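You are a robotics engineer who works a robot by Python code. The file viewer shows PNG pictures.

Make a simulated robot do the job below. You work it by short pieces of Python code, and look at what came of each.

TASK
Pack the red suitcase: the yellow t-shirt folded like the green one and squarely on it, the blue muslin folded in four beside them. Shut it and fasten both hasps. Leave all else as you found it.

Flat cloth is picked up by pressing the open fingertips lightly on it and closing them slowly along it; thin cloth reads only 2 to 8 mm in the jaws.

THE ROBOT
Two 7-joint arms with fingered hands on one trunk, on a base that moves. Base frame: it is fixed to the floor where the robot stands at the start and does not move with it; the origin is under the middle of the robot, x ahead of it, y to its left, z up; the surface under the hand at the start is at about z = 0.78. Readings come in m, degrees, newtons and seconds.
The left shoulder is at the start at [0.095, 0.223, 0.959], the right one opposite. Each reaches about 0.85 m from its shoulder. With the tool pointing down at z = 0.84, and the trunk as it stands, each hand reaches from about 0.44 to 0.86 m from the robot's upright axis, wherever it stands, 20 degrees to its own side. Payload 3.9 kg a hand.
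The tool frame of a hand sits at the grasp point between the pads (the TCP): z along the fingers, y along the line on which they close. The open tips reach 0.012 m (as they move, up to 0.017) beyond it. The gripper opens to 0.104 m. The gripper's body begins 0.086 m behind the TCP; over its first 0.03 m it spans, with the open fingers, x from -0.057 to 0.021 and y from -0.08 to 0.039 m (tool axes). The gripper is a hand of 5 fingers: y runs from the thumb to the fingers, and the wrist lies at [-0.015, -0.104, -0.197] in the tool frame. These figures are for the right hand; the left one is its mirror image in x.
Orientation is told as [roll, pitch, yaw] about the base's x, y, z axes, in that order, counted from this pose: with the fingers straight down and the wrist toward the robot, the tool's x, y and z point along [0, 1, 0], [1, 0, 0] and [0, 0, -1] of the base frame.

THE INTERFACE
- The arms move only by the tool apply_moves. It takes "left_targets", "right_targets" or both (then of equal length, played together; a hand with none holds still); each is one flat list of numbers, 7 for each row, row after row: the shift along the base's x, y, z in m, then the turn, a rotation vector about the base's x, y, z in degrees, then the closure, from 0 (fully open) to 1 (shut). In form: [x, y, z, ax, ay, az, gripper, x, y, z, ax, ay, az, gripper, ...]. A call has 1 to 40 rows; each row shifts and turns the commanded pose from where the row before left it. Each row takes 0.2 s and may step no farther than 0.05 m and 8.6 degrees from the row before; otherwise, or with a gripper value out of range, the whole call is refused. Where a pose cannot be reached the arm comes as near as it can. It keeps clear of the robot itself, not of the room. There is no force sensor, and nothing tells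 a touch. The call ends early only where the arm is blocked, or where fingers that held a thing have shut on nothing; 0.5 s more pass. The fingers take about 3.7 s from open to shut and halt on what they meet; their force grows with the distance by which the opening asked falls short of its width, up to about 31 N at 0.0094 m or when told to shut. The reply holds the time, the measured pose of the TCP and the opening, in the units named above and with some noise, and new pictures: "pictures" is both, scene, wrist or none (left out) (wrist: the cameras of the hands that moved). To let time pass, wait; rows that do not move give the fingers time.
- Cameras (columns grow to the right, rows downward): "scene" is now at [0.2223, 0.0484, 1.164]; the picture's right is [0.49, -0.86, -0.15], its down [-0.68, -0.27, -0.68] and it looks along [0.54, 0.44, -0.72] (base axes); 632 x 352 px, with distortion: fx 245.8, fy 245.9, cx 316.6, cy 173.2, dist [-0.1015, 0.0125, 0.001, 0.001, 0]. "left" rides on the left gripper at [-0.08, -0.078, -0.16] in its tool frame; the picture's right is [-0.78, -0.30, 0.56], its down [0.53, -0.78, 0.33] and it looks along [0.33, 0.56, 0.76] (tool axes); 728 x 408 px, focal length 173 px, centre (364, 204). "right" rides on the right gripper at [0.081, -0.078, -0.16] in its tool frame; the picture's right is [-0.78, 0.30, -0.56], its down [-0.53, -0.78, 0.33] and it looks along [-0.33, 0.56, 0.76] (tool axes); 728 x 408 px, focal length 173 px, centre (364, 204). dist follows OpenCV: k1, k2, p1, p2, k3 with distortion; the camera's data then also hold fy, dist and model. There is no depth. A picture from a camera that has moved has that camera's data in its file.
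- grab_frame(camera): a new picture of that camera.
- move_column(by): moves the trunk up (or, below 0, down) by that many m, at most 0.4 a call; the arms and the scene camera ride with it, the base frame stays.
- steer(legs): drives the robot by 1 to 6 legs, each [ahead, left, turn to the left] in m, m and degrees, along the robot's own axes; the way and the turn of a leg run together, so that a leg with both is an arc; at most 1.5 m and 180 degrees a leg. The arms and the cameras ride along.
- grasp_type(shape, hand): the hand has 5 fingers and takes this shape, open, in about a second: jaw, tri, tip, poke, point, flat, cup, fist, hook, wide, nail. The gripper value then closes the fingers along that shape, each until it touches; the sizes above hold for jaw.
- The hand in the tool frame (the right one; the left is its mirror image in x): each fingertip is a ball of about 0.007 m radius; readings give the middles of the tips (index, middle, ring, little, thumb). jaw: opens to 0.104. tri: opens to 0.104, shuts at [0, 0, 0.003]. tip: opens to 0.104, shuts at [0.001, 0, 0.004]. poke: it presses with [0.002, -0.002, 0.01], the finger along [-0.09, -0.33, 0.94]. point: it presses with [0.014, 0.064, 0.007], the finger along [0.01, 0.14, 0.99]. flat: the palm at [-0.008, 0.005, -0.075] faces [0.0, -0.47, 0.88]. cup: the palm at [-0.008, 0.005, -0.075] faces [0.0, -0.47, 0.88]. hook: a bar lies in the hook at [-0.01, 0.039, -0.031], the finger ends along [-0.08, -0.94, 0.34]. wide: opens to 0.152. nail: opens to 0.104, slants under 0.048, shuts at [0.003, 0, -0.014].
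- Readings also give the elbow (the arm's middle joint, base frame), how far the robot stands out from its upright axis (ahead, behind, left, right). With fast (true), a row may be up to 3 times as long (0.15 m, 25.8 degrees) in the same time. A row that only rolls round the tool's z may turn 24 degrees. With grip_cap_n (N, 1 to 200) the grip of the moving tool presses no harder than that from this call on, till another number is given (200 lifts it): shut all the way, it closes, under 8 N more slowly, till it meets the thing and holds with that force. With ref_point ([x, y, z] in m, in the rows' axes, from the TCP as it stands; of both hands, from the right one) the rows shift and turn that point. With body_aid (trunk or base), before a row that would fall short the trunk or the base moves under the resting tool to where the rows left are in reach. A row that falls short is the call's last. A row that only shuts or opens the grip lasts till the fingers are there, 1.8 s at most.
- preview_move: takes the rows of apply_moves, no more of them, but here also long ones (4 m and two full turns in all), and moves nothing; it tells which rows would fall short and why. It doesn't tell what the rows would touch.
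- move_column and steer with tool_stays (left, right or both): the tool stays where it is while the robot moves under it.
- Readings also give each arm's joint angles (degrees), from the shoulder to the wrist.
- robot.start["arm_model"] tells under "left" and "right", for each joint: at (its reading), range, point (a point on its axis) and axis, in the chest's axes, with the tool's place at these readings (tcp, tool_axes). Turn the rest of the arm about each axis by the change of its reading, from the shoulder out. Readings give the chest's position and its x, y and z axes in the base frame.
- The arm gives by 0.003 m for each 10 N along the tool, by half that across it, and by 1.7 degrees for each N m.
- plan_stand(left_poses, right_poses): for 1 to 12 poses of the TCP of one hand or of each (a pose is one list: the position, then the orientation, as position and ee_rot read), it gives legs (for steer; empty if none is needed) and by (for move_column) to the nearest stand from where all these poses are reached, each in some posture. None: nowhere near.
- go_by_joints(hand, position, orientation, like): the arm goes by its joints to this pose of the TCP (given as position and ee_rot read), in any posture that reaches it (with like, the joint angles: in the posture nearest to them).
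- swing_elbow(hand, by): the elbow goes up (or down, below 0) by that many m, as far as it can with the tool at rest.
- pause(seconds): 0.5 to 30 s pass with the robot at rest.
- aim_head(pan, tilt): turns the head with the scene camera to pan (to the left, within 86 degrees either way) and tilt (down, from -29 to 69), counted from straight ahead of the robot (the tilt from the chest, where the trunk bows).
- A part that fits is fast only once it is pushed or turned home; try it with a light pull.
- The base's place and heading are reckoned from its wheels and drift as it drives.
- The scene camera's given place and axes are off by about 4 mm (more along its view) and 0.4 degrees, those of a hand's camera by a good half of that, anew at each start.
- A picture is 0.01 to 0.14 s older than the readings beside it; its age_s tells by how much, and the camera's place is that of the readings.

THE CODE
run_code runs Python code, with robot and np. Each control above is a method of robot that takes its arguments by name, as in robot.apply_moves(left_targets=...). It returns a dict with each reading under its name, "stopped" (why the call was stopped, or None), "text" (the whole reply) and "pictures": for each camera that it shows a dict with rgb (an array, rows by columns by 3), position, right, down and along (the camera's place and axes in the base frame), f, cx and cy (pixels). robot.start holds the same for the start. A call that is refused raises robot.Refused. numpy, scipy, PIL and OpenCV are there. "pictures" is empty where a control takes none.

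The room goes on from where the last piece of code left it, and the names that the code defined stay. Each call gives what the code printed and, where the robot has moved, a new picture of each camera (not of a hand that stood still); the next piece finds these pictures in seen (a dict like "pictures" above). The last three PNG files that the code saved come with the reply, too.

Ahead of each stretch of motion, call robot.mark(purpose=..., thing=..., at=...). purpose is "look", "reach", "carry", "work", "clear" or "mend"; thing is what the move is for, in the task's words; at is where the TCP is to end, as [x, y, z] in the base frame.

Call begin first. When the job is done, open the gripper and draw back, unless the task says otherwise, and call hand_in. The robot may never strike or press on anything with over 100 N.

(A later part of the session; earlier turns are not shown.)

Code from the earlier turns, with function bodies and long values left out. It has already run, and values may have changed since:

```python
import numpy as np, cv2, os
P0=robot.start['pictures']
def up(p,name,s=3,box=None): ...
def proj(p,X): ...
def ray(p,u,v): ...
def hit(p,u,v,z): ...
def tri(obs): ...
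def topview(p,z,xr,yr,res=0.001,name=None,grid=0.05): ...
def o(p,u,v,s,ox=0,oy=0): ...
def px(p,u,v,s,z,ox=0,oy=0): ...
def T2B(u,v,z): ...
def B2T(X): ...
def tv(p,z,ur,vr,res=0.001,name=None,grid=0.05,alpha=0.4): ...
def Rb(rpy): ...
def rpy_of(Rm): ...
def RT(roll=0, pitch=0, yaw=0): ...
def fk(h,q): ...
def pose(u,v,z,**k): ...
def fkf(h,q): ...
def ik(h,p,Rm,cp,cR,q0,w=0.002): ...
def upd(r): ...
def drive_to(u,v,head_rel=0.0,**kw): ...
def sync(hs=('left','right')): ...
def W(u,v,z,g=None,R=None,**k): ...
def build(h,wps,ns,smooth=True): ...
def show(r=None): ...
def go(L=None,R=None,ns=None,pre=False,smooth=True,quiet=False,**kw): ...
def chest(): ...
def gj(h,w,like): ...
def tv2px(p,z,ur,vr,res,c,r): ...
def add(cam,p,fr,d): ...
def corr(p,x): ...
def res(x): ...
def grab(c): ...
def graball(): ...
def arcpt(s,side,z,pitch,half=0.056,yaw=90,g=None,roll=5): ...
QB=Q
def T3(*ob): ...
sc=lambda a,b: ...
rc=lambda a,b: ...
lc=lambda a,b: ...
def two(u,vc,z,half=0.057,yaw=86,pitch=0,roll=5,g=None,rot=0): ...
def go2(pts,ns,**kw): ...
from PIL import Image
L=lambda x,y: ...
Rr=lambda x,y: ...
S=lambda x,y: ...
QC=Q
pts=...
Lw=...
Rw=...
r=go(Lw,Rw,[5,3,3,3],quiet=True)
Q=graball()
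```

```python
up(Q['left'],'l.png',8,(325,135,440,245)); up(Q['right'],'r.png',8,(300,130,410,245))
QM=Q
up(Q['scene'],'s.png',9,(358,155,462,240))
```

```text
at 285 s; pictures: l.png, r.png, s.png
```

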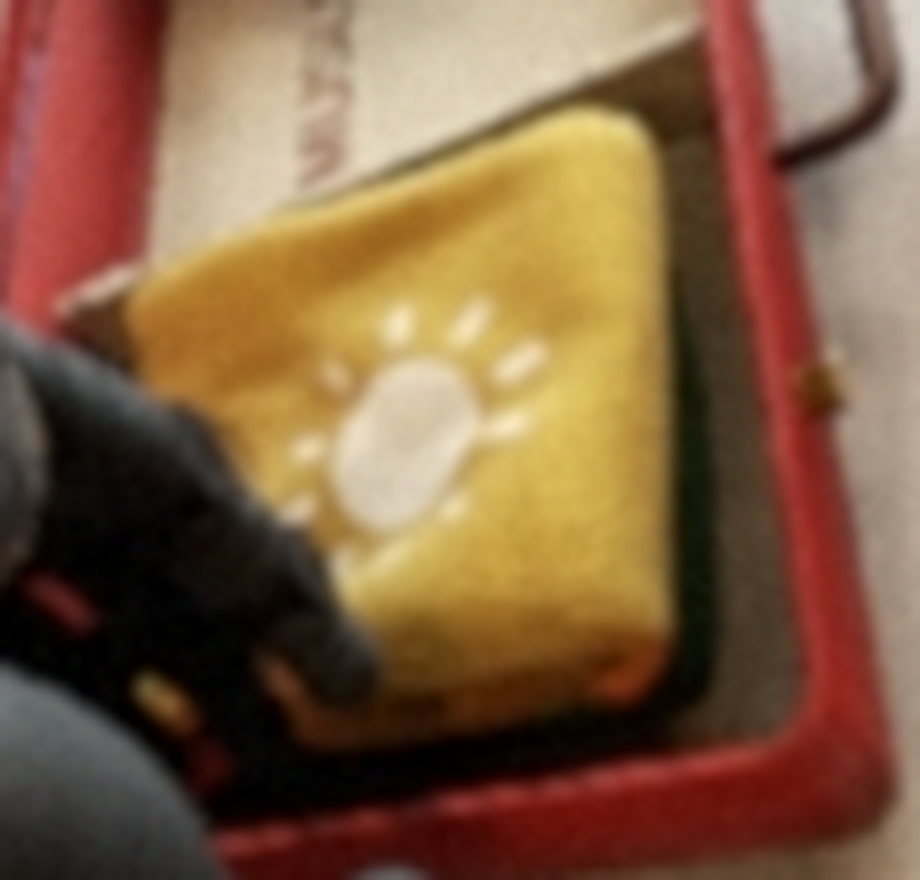

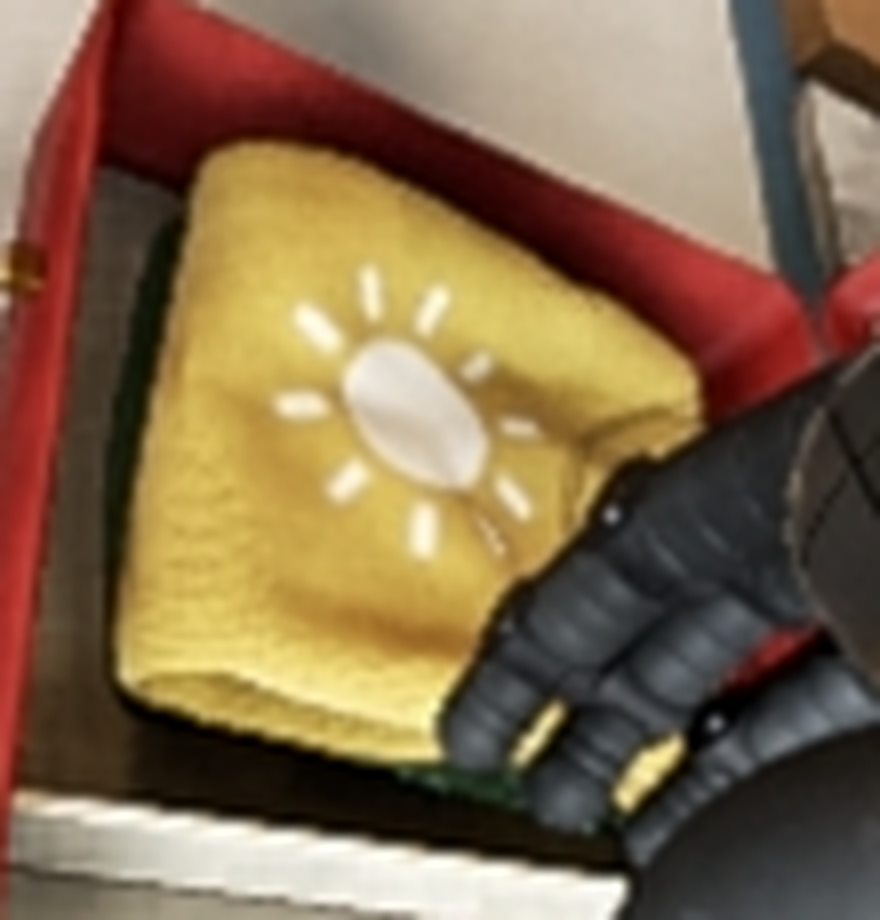

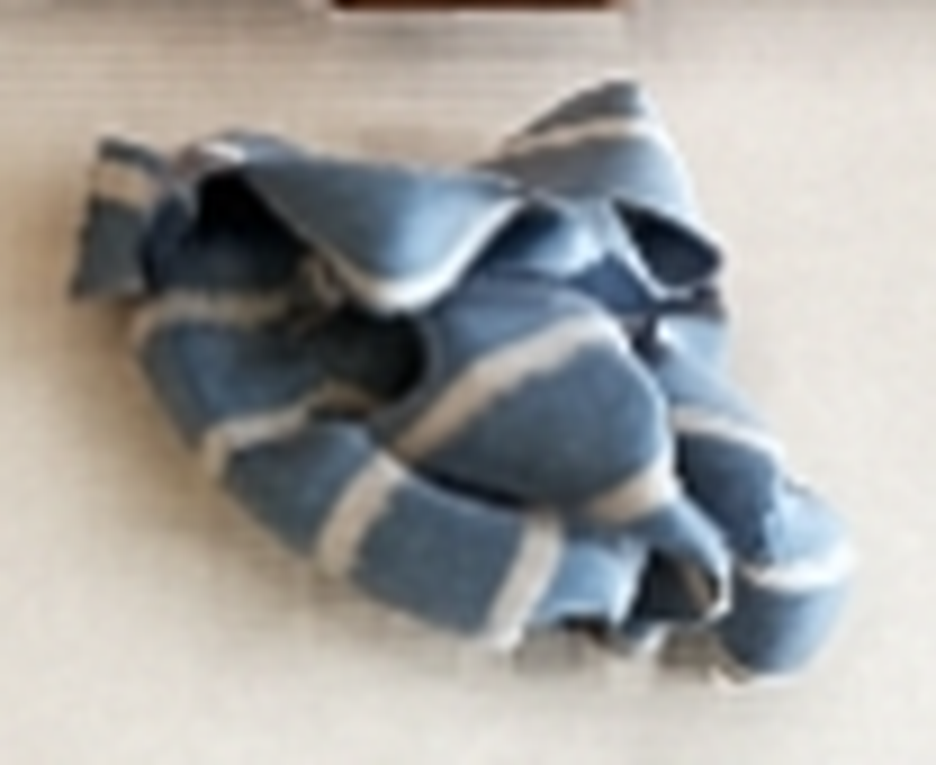

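```python
up(QM['right'],'r.png',5,(0,120,280,290))
up(QM['left'],'l.png',8,(440,50,580,185))
up(QC['left'],'l2.png',6,(460,40,640,195))
```

```text
at 285 s; pictures: r.png, l.png, l2.png
```

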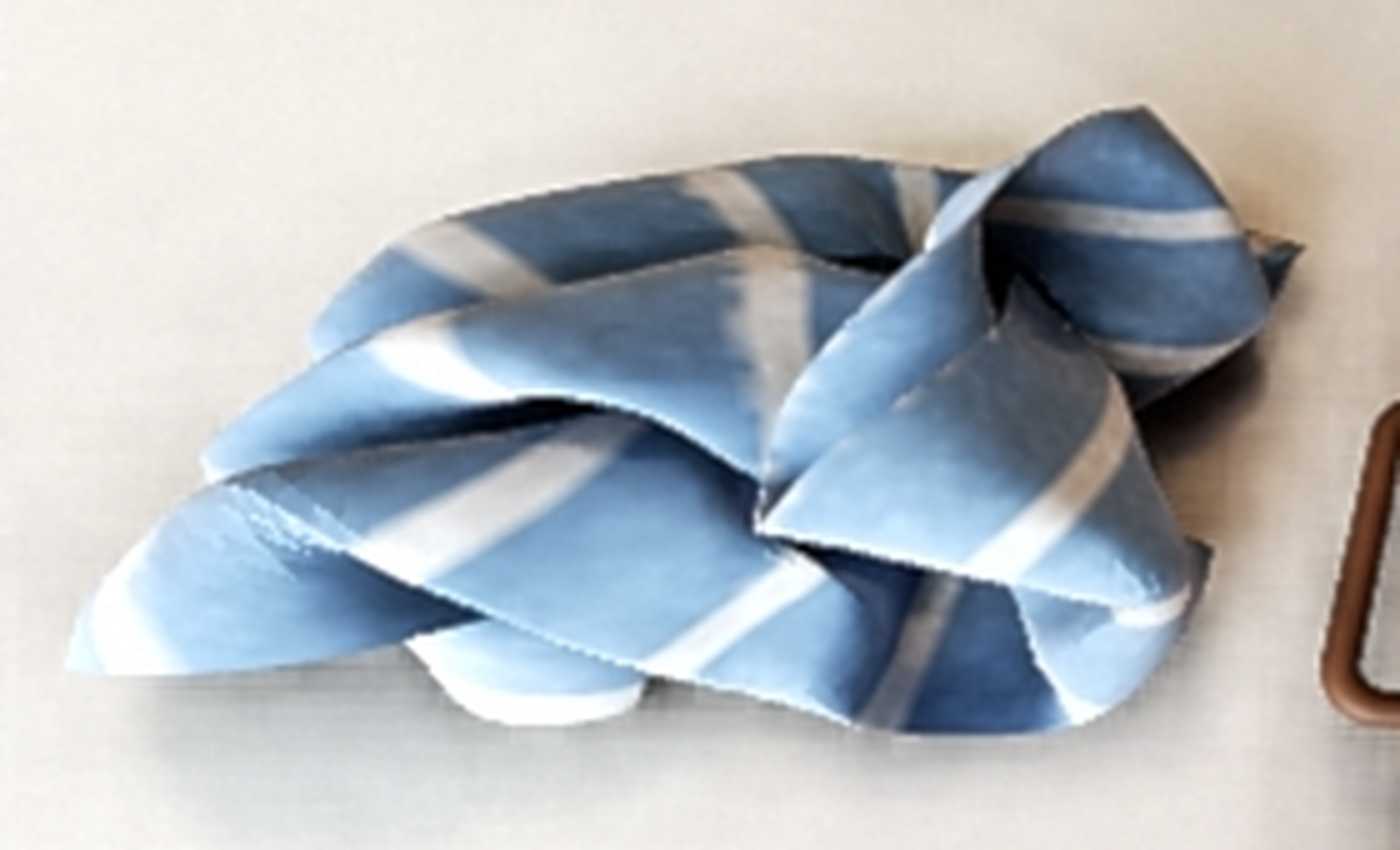

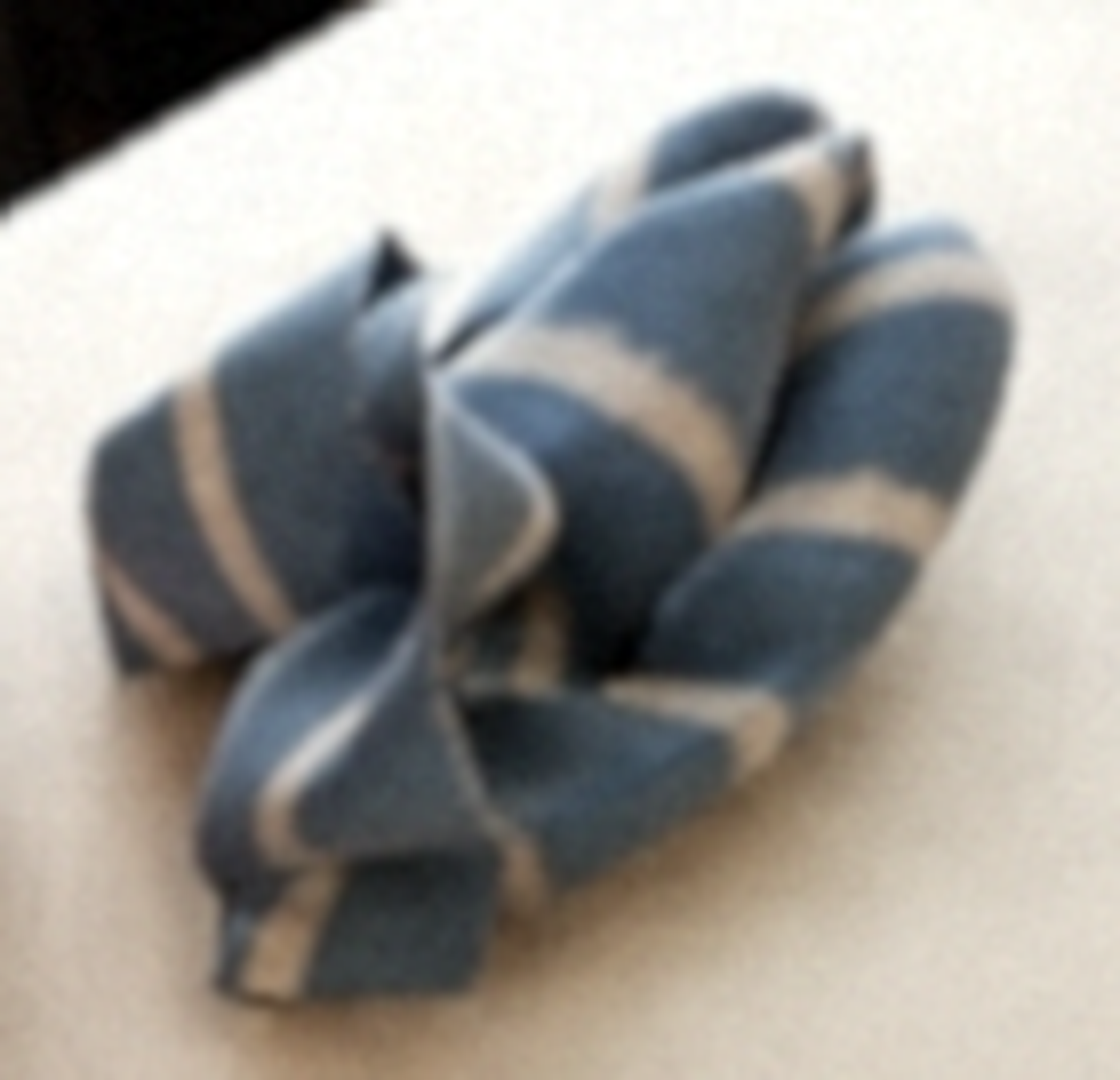

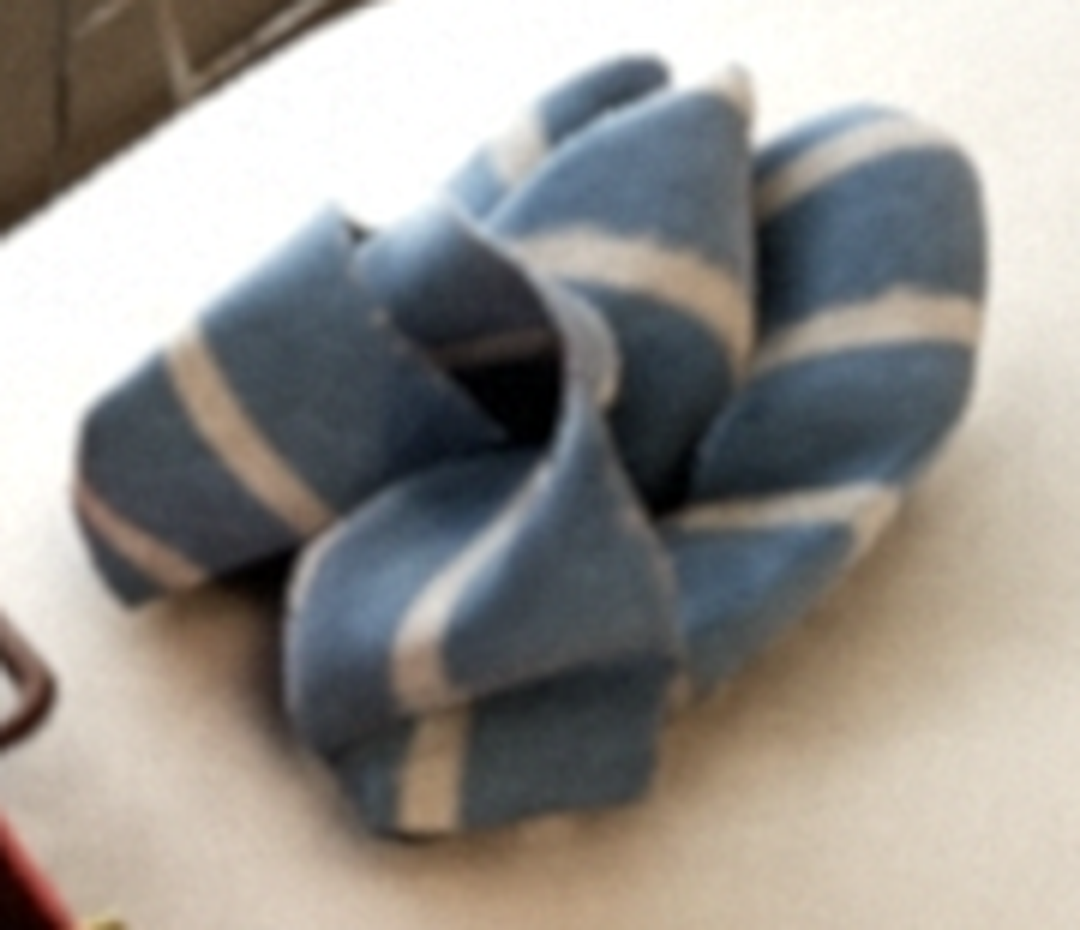

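```python
L=lambda x,y:o(QM['left'],x,y,8,440,50)
L2=lambda x,y:o(QC['left'],x,y,6,460,40)
Rr=lambda x,y:o(QM['right'],x,y,5,0,120)
S=lambda x,y:o(QM['scene'],x,y,9,358,155)
print('A',T3(S(715,675),Rr(68,668)), T3(S(800,680),Rr(68,668)), T3(S(850,560),Rr(68,668)))
print('B1',T3(S(105,140),L(222,995),L2(372,832),Rr(1303,245)))
print('B2',T3(S(72,298),L(478,990),L2(645,795)))
print('C',T3(L(125,680),L2(130,605),Rr(1213,548)))
print('D peak',T3(L(385,230),L2(335,203),Rr(757,528),S(608,200)))
print('E top',T3(L(555,510),S(390,305)))
for nm in ['P0','P1','P2','P3','QA','QB','QH','QY','QC']:
    P=globals().get(nm)
    if P is None: continue
    for c in P:
        try:
            x=np.array(proj(P[c],T2B(0.56,-0.04,0.8))).ravel()
            d=np.linalg.norm(np.array(P[c]['position'])-T2B(0.56,-0.04,0.8))
            print(nm,c,np.round(x[:2]),round(d,2),np.round(B2T(np.array(P[c]['position'])),2))
        except Exception as e: print(nm,c,e)
```

```text
A (array([ 0.473, -0.098,  0.781]), [4.2, 19.7]) (array([ 0.472, -0.106,  0.791]), [0.1, 0.6]) (array([ 0.49 , -0.11 ,  0.821]), [0.5, 2.7])
B1 (array([0.619, 0.045, 0.792]), [0.8, 1.3, 0.4, 0.5])
B2 (array([0.578, 0.055, 0.782]), [0.4, 0.8, 0.4])
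C (array([ 0.619, -0.057,  0.782]), [0.7, 0.6, 1.1])
D peak (array([ 0.561, -0.073,  0.85 ]), [3.5, 1.9, 18.4, 8.4])
E top (array([ 0.55 , -0.008,  0.832]), [0.4, 0.3])
P0 scene [391. 176.] 0.49 [ 0.23 -0.02  1.16]
P0 right [266. 158.] 0.37 [ 0.36 -0.06  1.11]
P0 left [471. 131.] 0.47 [0.35 0.18 1.17]
P1 scene [377. 269.] 0.77 [0.1  0.02 1.41]
P1 left [477. 174.] 0.64 [0.35 0.18 1.37]
P1 right [257. 197.] 0.55 [ 0.36 -0.06  1.31]
P2 scene [456. 195.] 0.79 [0.21 0.36 1.38]
P2 left [829.  33.] 0.89 [0.41 0.63 1.37]
P2 right [389. 308.] 0.69 [0.49 0.41 1.31]
P3 scene [456. 195.] 0.79 [0.21 0.36 1.38]
P3 left [332. 163.] 0.52 [0.37 0.35 1.09]
P3 right [171. 566.] 0.36 [0.56 0.17 1.09]
QA scene [413. 192.] 0.58 [0.32 0.17 1.28]
QA left [474. -13.] 0.64 [0.57 0.55 1.06]
QA right [-137. 1089.] 0.38 [0.6  0.24 1.06]
QB scene [412. 191.] 0.58 [0.32 0.17 1.28]
QB left [223. 323.] 0.53 [0.66 0.43 1.02]
QB right [288. 185.] 0.36 [ 0.5  -0.2   1.12]
QH scene [413. 191.] 0.58 [0.32 0.17 1.28]
QH left [419. 105.] 0.59 [0.54 0.44 1.13]
QH right [-121.  716.] 0.39 [0.54 0.17 1.13]
QY scene [411. 191.] 0.58 [0.32 0.17 1.28]
QY left [417.  67.] 0.59 [0.67 0.5  0.98]
QY right [-10000. -10000.] 0.29 [0.67 0.16 0.98]
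QC scene [410. 191.] 0.58 [0.32 0.17 1.28]
QC left [530. 115.] 0.37 [0.71 0.19 1.05]
QC right [ 31. 213.] 0.29 [ 0.71 -0.1   1.04]
at 285 s; pictures: none, as the robot has not moved
```

```python
up(P0['right'],'a.png',8,(200,95,340,220))
up(QB['right'],'b.png',8,(220,120,360,250))
up(P0['scene'],'c.png',8,(320,120,470,240))
```

```text
at 285 s; pictures: a.png, b.png, c.png
```

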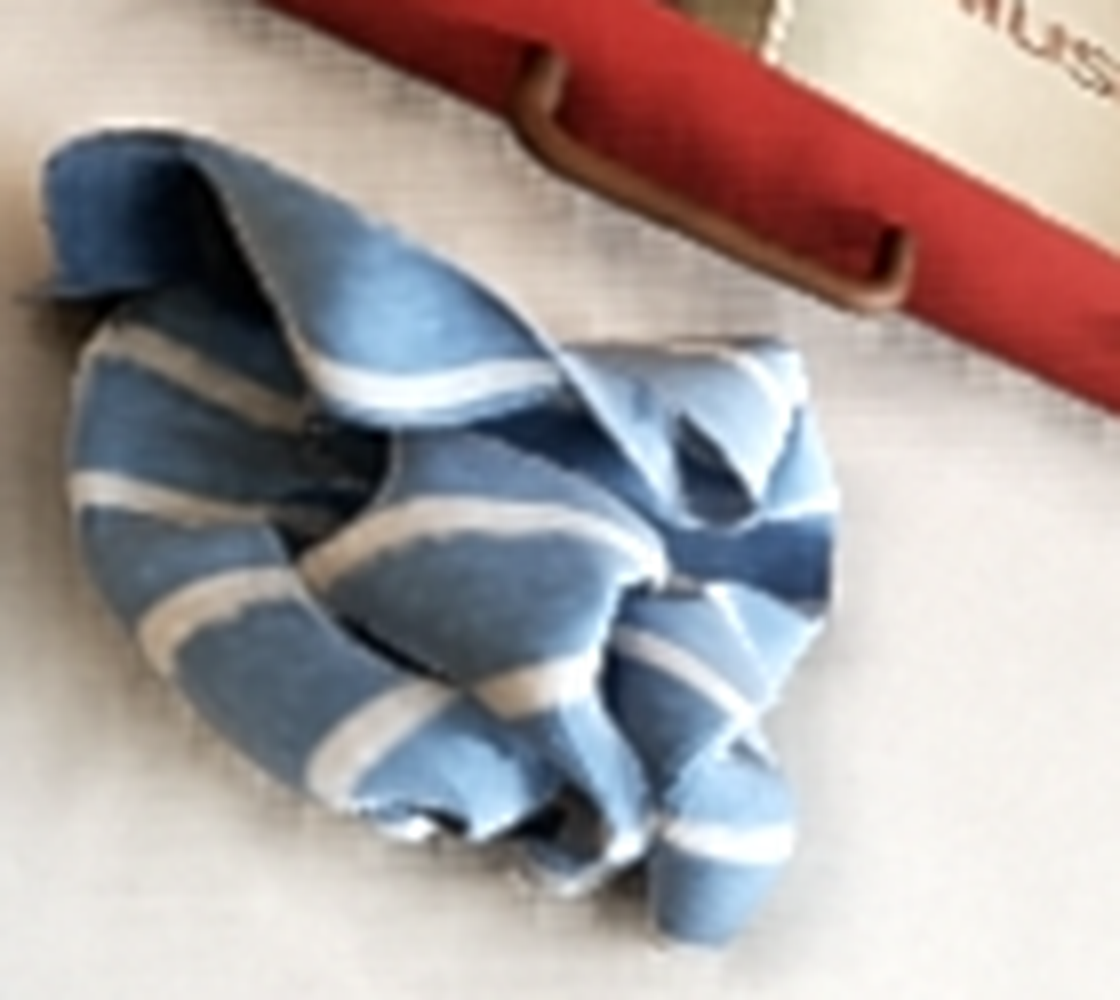

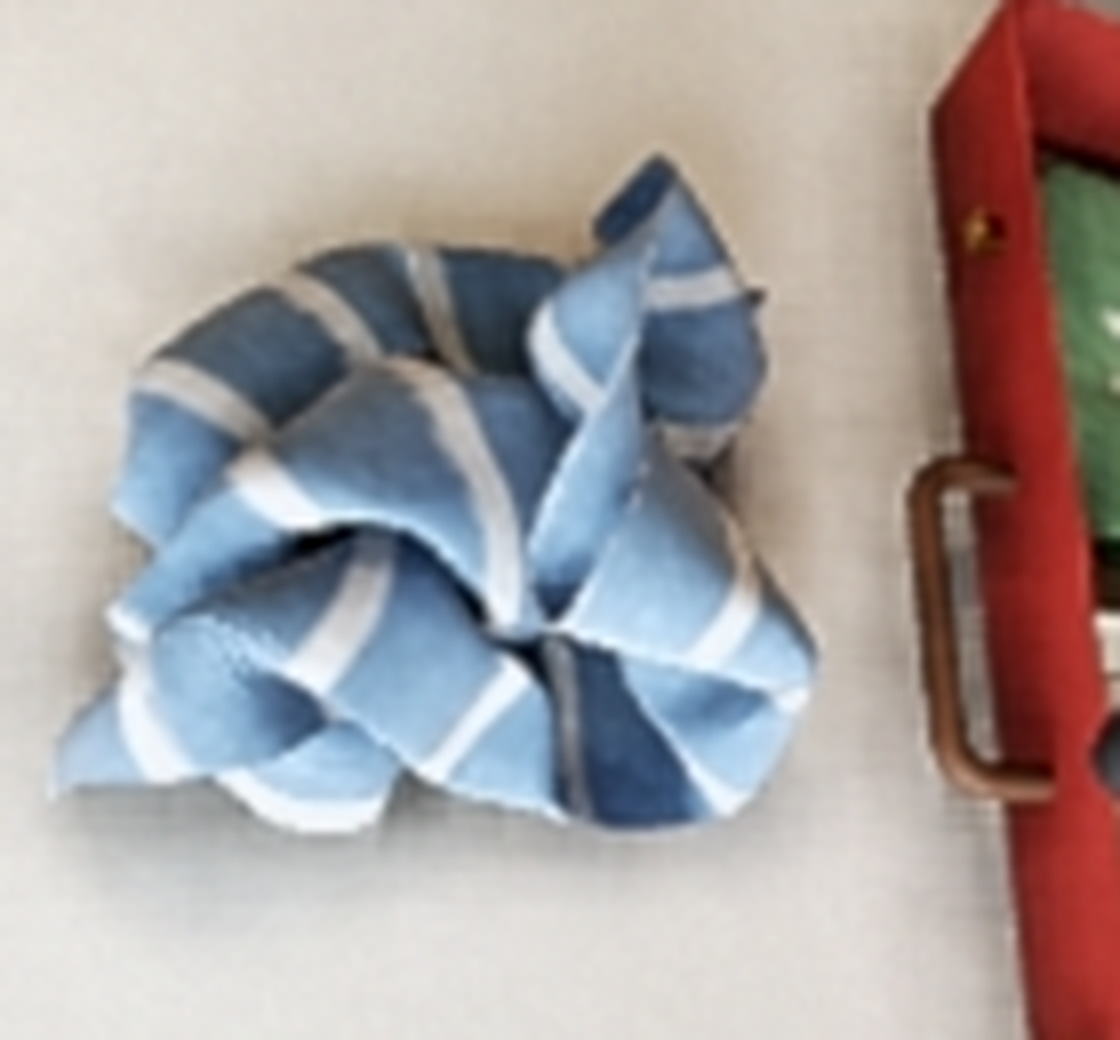

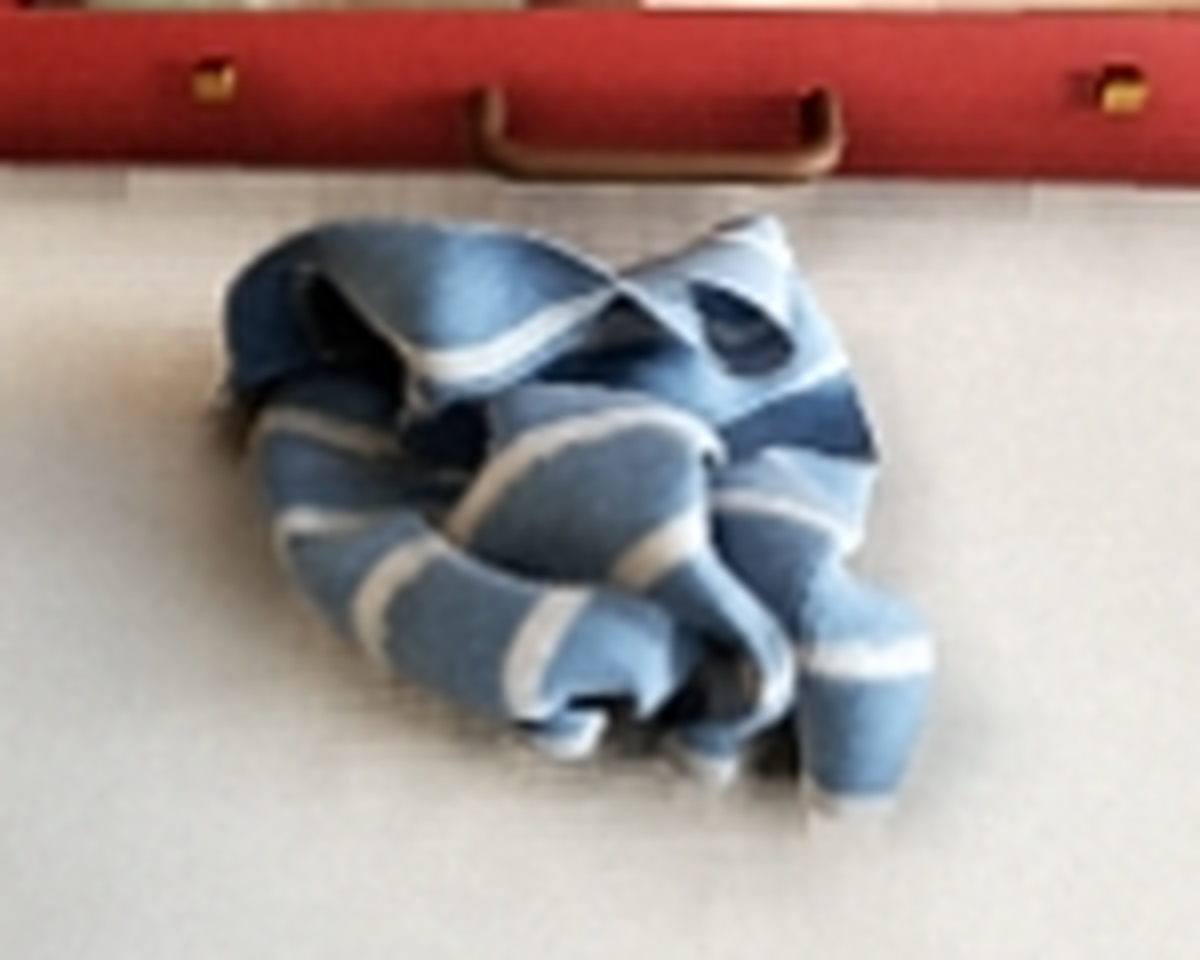

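```python
B=lambda x,y:o(QB['right'],x,y,8,220,120)
PR=lambda x,y:o(P0['right'],x,y,8,200,95)
print('apex',T3(B(660,155),Rr(1140,105)))
print('apex w/ left',T3(B(660,155),Rr(1140,105),L(490,830)))
print('foot',T3(B(598,225),PR(55,295)))
print('stripe at overhang',T3(L(285,860),L2(420,710),Rr(1232,222),B(735,280)))
for pt in [(478,990),(495,860),(270,995),(320,870)]:
    print(pt,np.round(B2T(hit(QM['left'],pt[0]/8+440,pt[1]/8+50,0.783)),4))
print(robot.start['arm_model']['right']['range'])
```

```text
apex (array([0.577, 0.041, 0.84 ]), [0.0, 0.0])
apex w/ left (array([0.577, 0.052, 0.828]), [2.1, 2.2, 1.7])
foot (array([0.573, 0.051, 0.795]), [0.5, 0.7])
stripe at overhang (array([0.603, 0.033, 0.811]), [0.7, 1.7, 1.5, 0.7])
(478, 990) [0.577  0.0577 0.783 ]
(495, 860) [0.5667 0.0296 0.783 ]
(270, 995) [0.6094 0.0461 0.783 ]
(320, 870) [0.594  0.0191 0.783 ]
[[-66.0, 170.0], [-23.0, 147.0], [-147.0, 147.0], [2.0, 144.0], [-164.0, 164.0], [-115.0, 115.0], [-172.0, 172.0]]
at 285 s; pictures: none, as the robot has not moved
```

```python
kl=dict(yaw=-15,pitch=0,roll=-8)
Lw=[W(0.66,0.12,0.91,0.75,yaw=-45,roll=-6),W(0.584,0.058,0.865,0.73,**kl)]
r=go(Lw,None,[4,5],pre=True)
if 'every row' in r['text']:
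    robot.mark(purpose="reach",thing="blue muslin corner",at=list(T2B(0.584,0.048,0.793)))
    r=go(Lw,None,[4,5])
    Q=graball()
    up(Q['left'],'l.png',5,(290,120,520,330))
    up(Q['right'],'r.png',5,(100,60,330,280))
```

```text
left rows 9 max step 0.022 m 6.3 deg
every row is in reach
left fingertips at the last pose, as now bent (base frame): [[0.56, 0.225, 0.863], [0.559, 0.242, 0.86], [0.559, 0.258, 0.862], [0.56, 0.276, 0.872], [0.52, 0.229, 0.861]]
t 288.3
l pos [0.5839 0.0575 0.8651] err [-0.1 -0.5  0.1] rot err 0.3 gap 0.0295 g 0.73 elbow [0.54 0.39 1.21] q [119, 2, -115, 117, 56, -62, 117]
   tips [[0.6022, 0.0457, 0.8624], [0.6075, 0.0613, 0.8601], [0.6113, 0.0788, 0.862], [0.5633, 0.0631, 0.8614]]
r pos [ 0.73   -0.091   0.9196] err [ 0.  -1.  -0.4] rot err 0.2 gap 0.0241 g 0.76 elbow [ 0.43 -0.32  1.1 ] q [102, 58, -94, 84, 125, -64, -52]
   tips [[0.7306, -0.0706, 0.9178], [0.7463, -0.0769, 0.9163], [0.7629, -0.0824, 0.9199], [0.7236, -0.1096, 0.9153]]
at 288 s; pictures: scene, left, l.png, r.png
```

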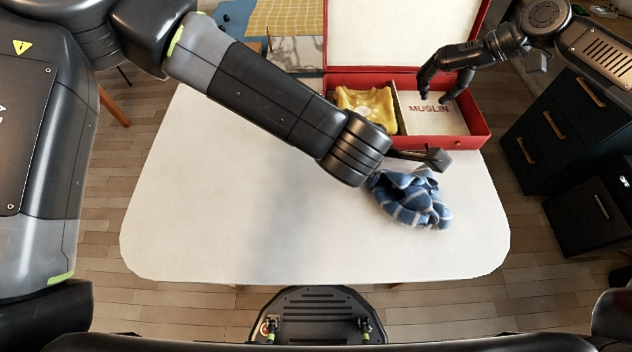

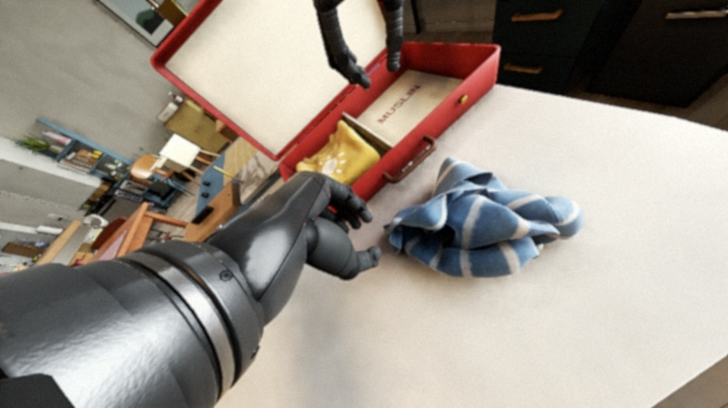

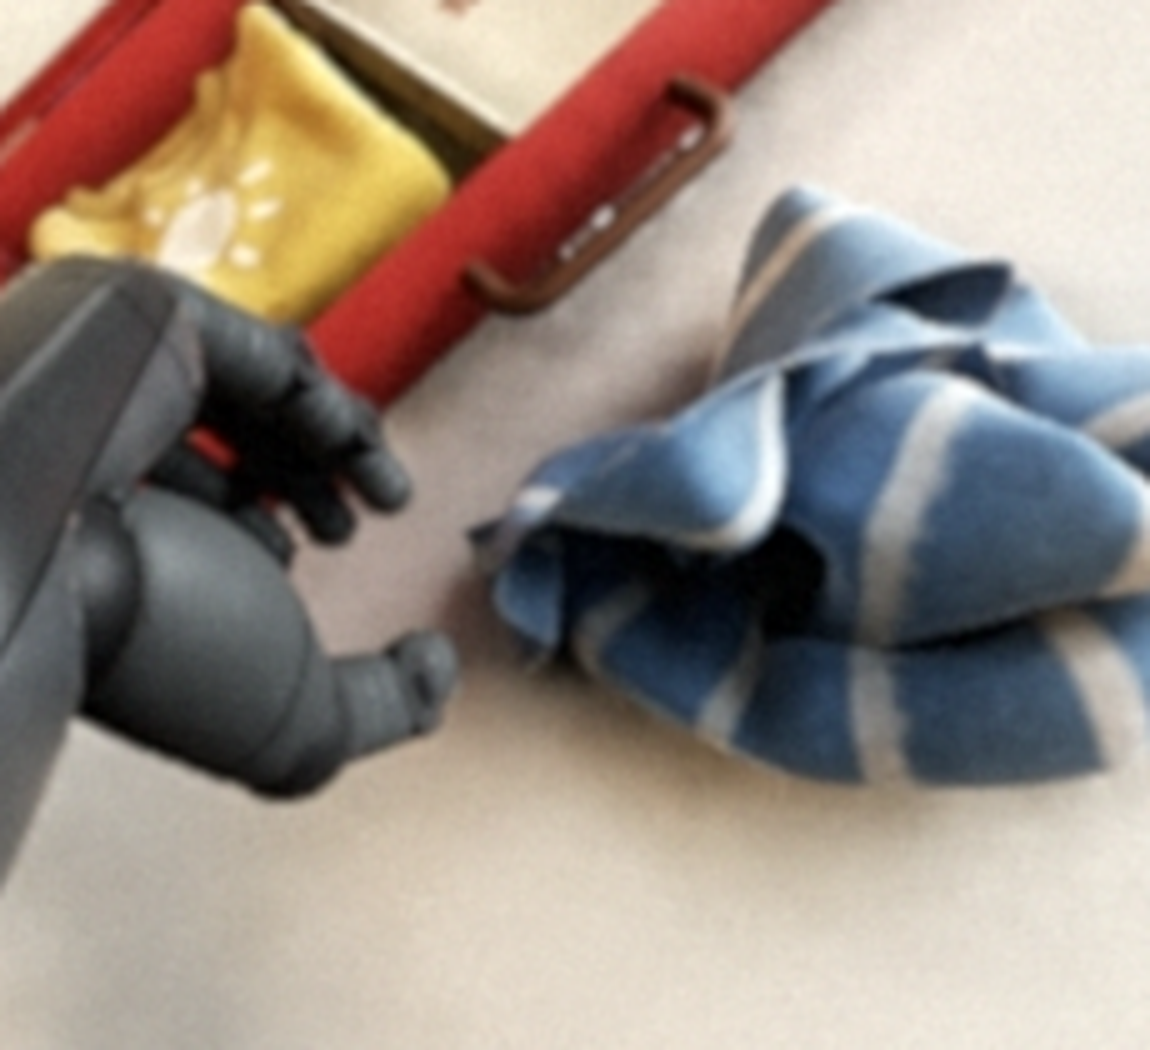

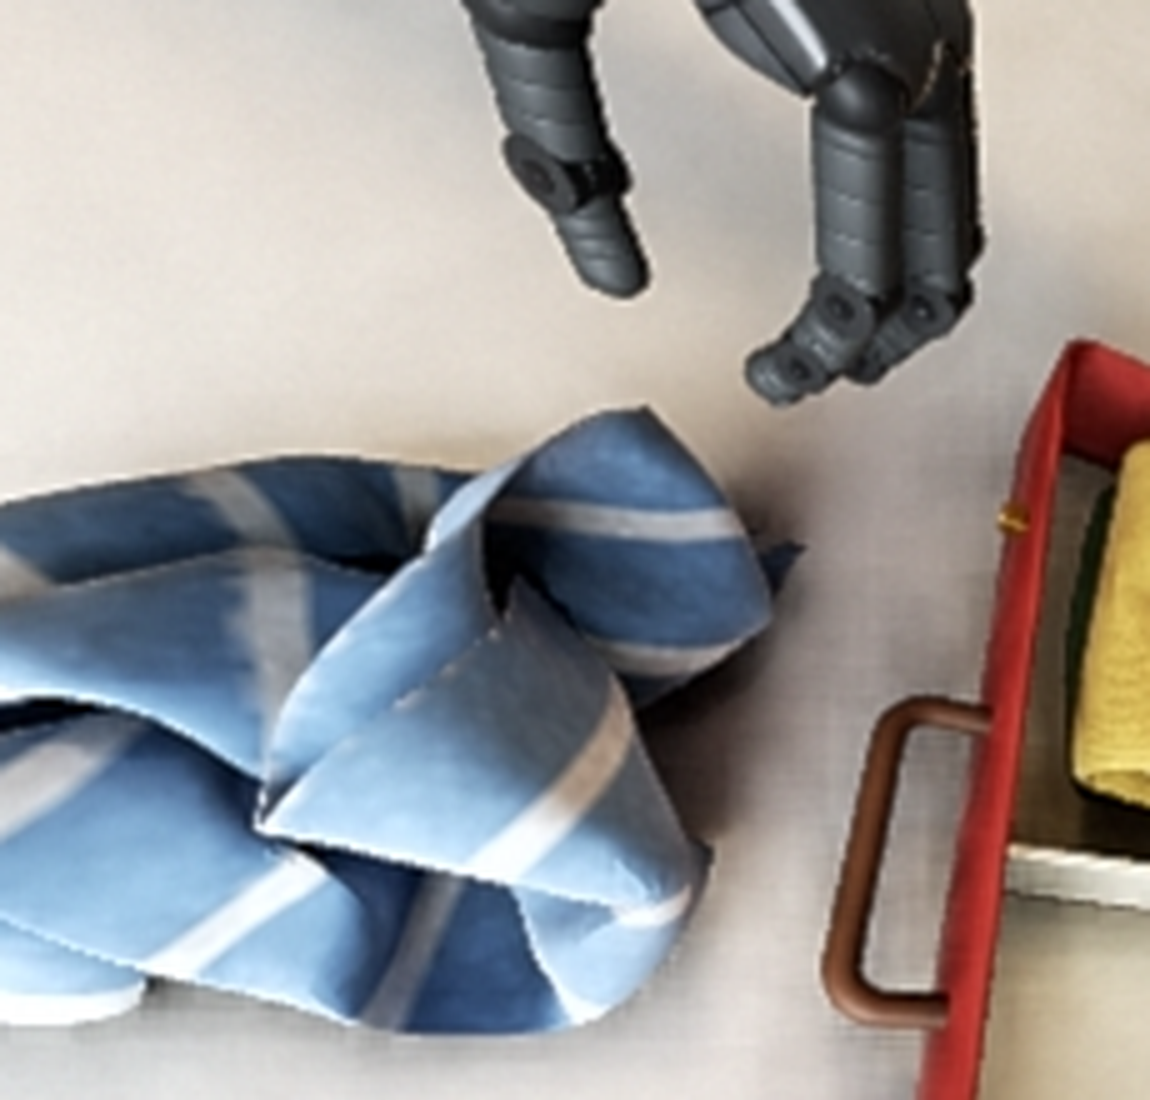

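```python
def upg(p,name,s,box,gam=0.6):
    im=p['rgb'][box[1]:box[3],box[0]:box[2]].astype(float)
    im=(255*(im/255)**gam).astype(np.uint8)
    Image.fromarray(im).resize((int((box[2]-box[0])*s),int((box[3]-box[1])*s)),Image.BICUBIC).save(name)
def avg(c,n=6):
    ps=[grab(c) for _ in range(n)]
    p=dict(ps[0]); p['rgb']=np.mean([q['rgb'].astype(float) for q in ps],0).astype(np.uint8); return p
pl=avg('left')
upg(pl,'l.png',14,(375,190,455,270))
upg(QM['left'],'l2.png',14,(455,120,525,185))
```

```text
at 288 s; pictures: l.png, l2.png
```

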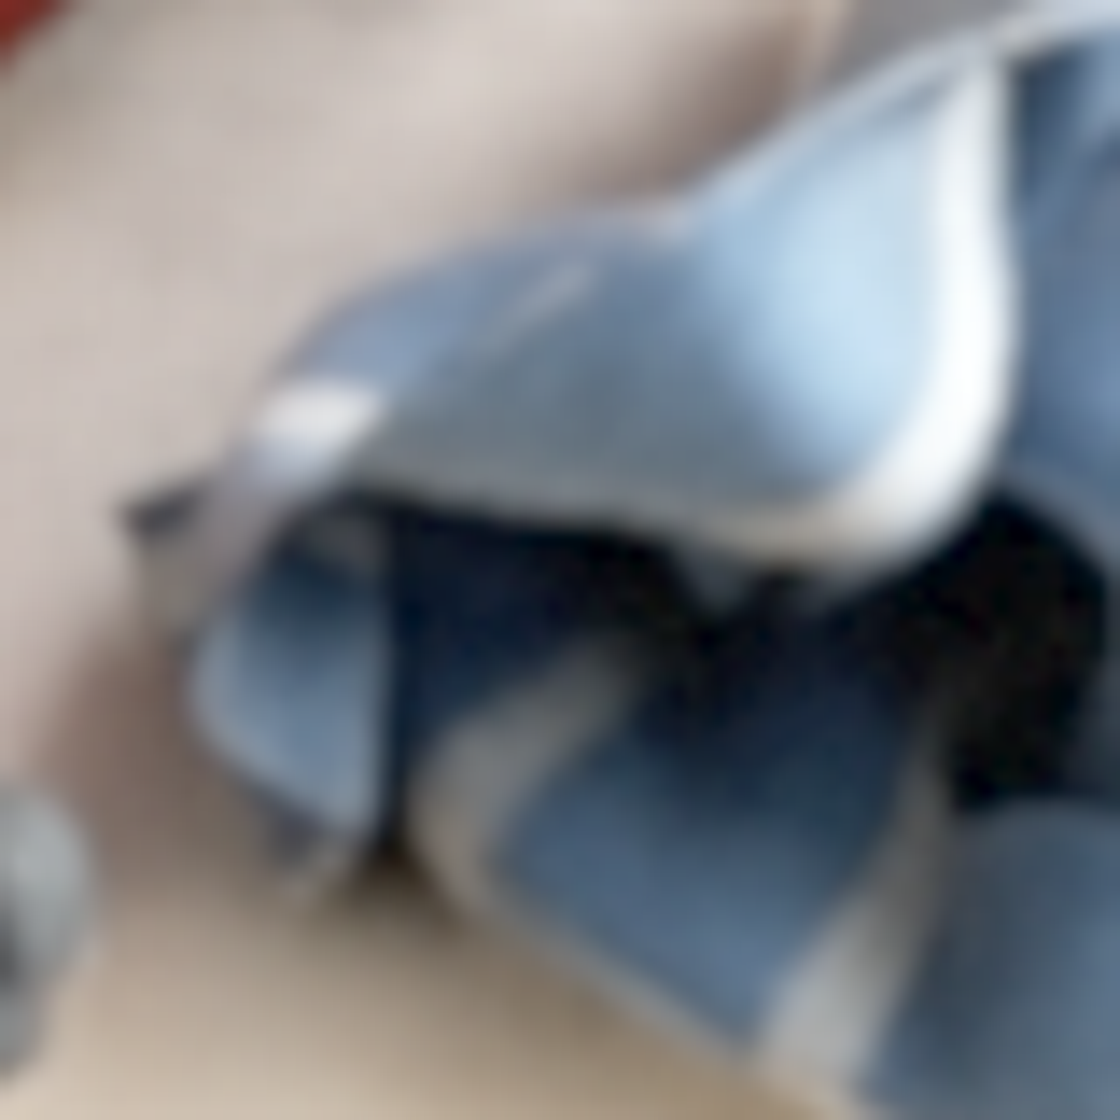

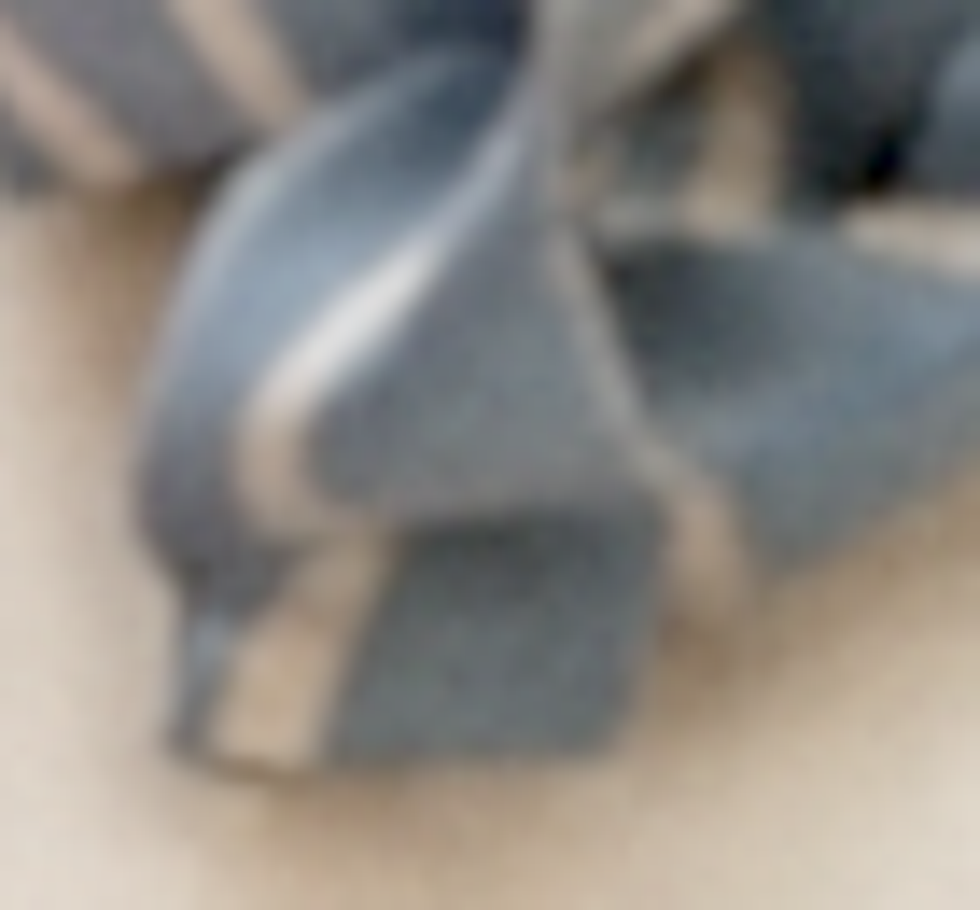

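```python
kl=dict(yaw=-15,pitch=0,roll=-3)
r=go([W(0.583,0.056,0.805,0.73,**kl),W(0.583,0.049,0.7935,0.73,**kl)],None,[4,2],quiet=True)
r=go([W(0.587,0.048,0.7925,1.0,**kl)]*2,None,[8,2],grip_cap_n=9)
robot.mark(purpose="work",thing="blue muslin (shake out by a corner)",at=list(T2B(0.70,0.33,1.17)))
r=go([W(0.585,0.075,0.87,1.0,**kl)],None,[5])
Q=graball()
up(Q['left'],'l.png',5,(290,120,520,330))
up(Q['right'],'r.png',5,(100,40,330,260))
```

```text
t 293.6
l pos [0.5866 0.0469 0.7918] err [-0.4 -1.1 -0.7] rot err 0.4 gap 0.0117 g 1.00 elbow [0.56 0.37 1.12] q [103, -1, -114, 109, 48, -71, 111]
   tips [[0.5963, 0.0382, 0.7889], [0.6003, 0.0551, 0.7896], [0.603, 0.0711, 0.7906], [0.5837, 0.047, 0.7922]]
r pos [ 0.73   -0.091   0.9195] err [ 0.  -1.  -0.5] rot err 0.2 gap 0.0241 g 0.76 elbow [ 0.43 -0.32  1.1 ] q [102, 58, -94, 84, 125, -64, -52]
   tips [[0.7306, -0.0706, 0.9177], [0.7464, -0.0769, 0.9162], [0.7629, -0.0824, 0.9198], [0.7236, -0.1096, 0.9152]]
t 295.0
l pos [0.5849 0.0739 0.8703] err [-0.1 -1.1  0.3] rot err 0.4 gap 0.0116 g 1.00 elbow [0.55 0.4  1.17] q [112, 6, -107, 116, 58, -73, 106]
   tips [[0.5946, 0.0653, 0.8674], [0.5985, 0.0822, 0.8682], [0.6013, 0.0982, 0.8691], [0.5827, 0.0746, 0.8697]]
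r pos [ 0.7299 -0.0909  0.9196] err [-0.1 -0.9 -0.4] rot err 0.2 gap 0.0241 g 0.76 elbow [ 0.43 -0.32  1.1 ] q [102, 58, -94, 84, 125, -64, -52]
   tips [[0.7306, -0.0705, 0.9178], [0.7463, -0.0768, 0.9163], [0.7628, -0.0823, 0.9199], [0.7235, -0.1095, 0.9153]]
at 295 s; pictures: scene, left, l.png, r.png
```

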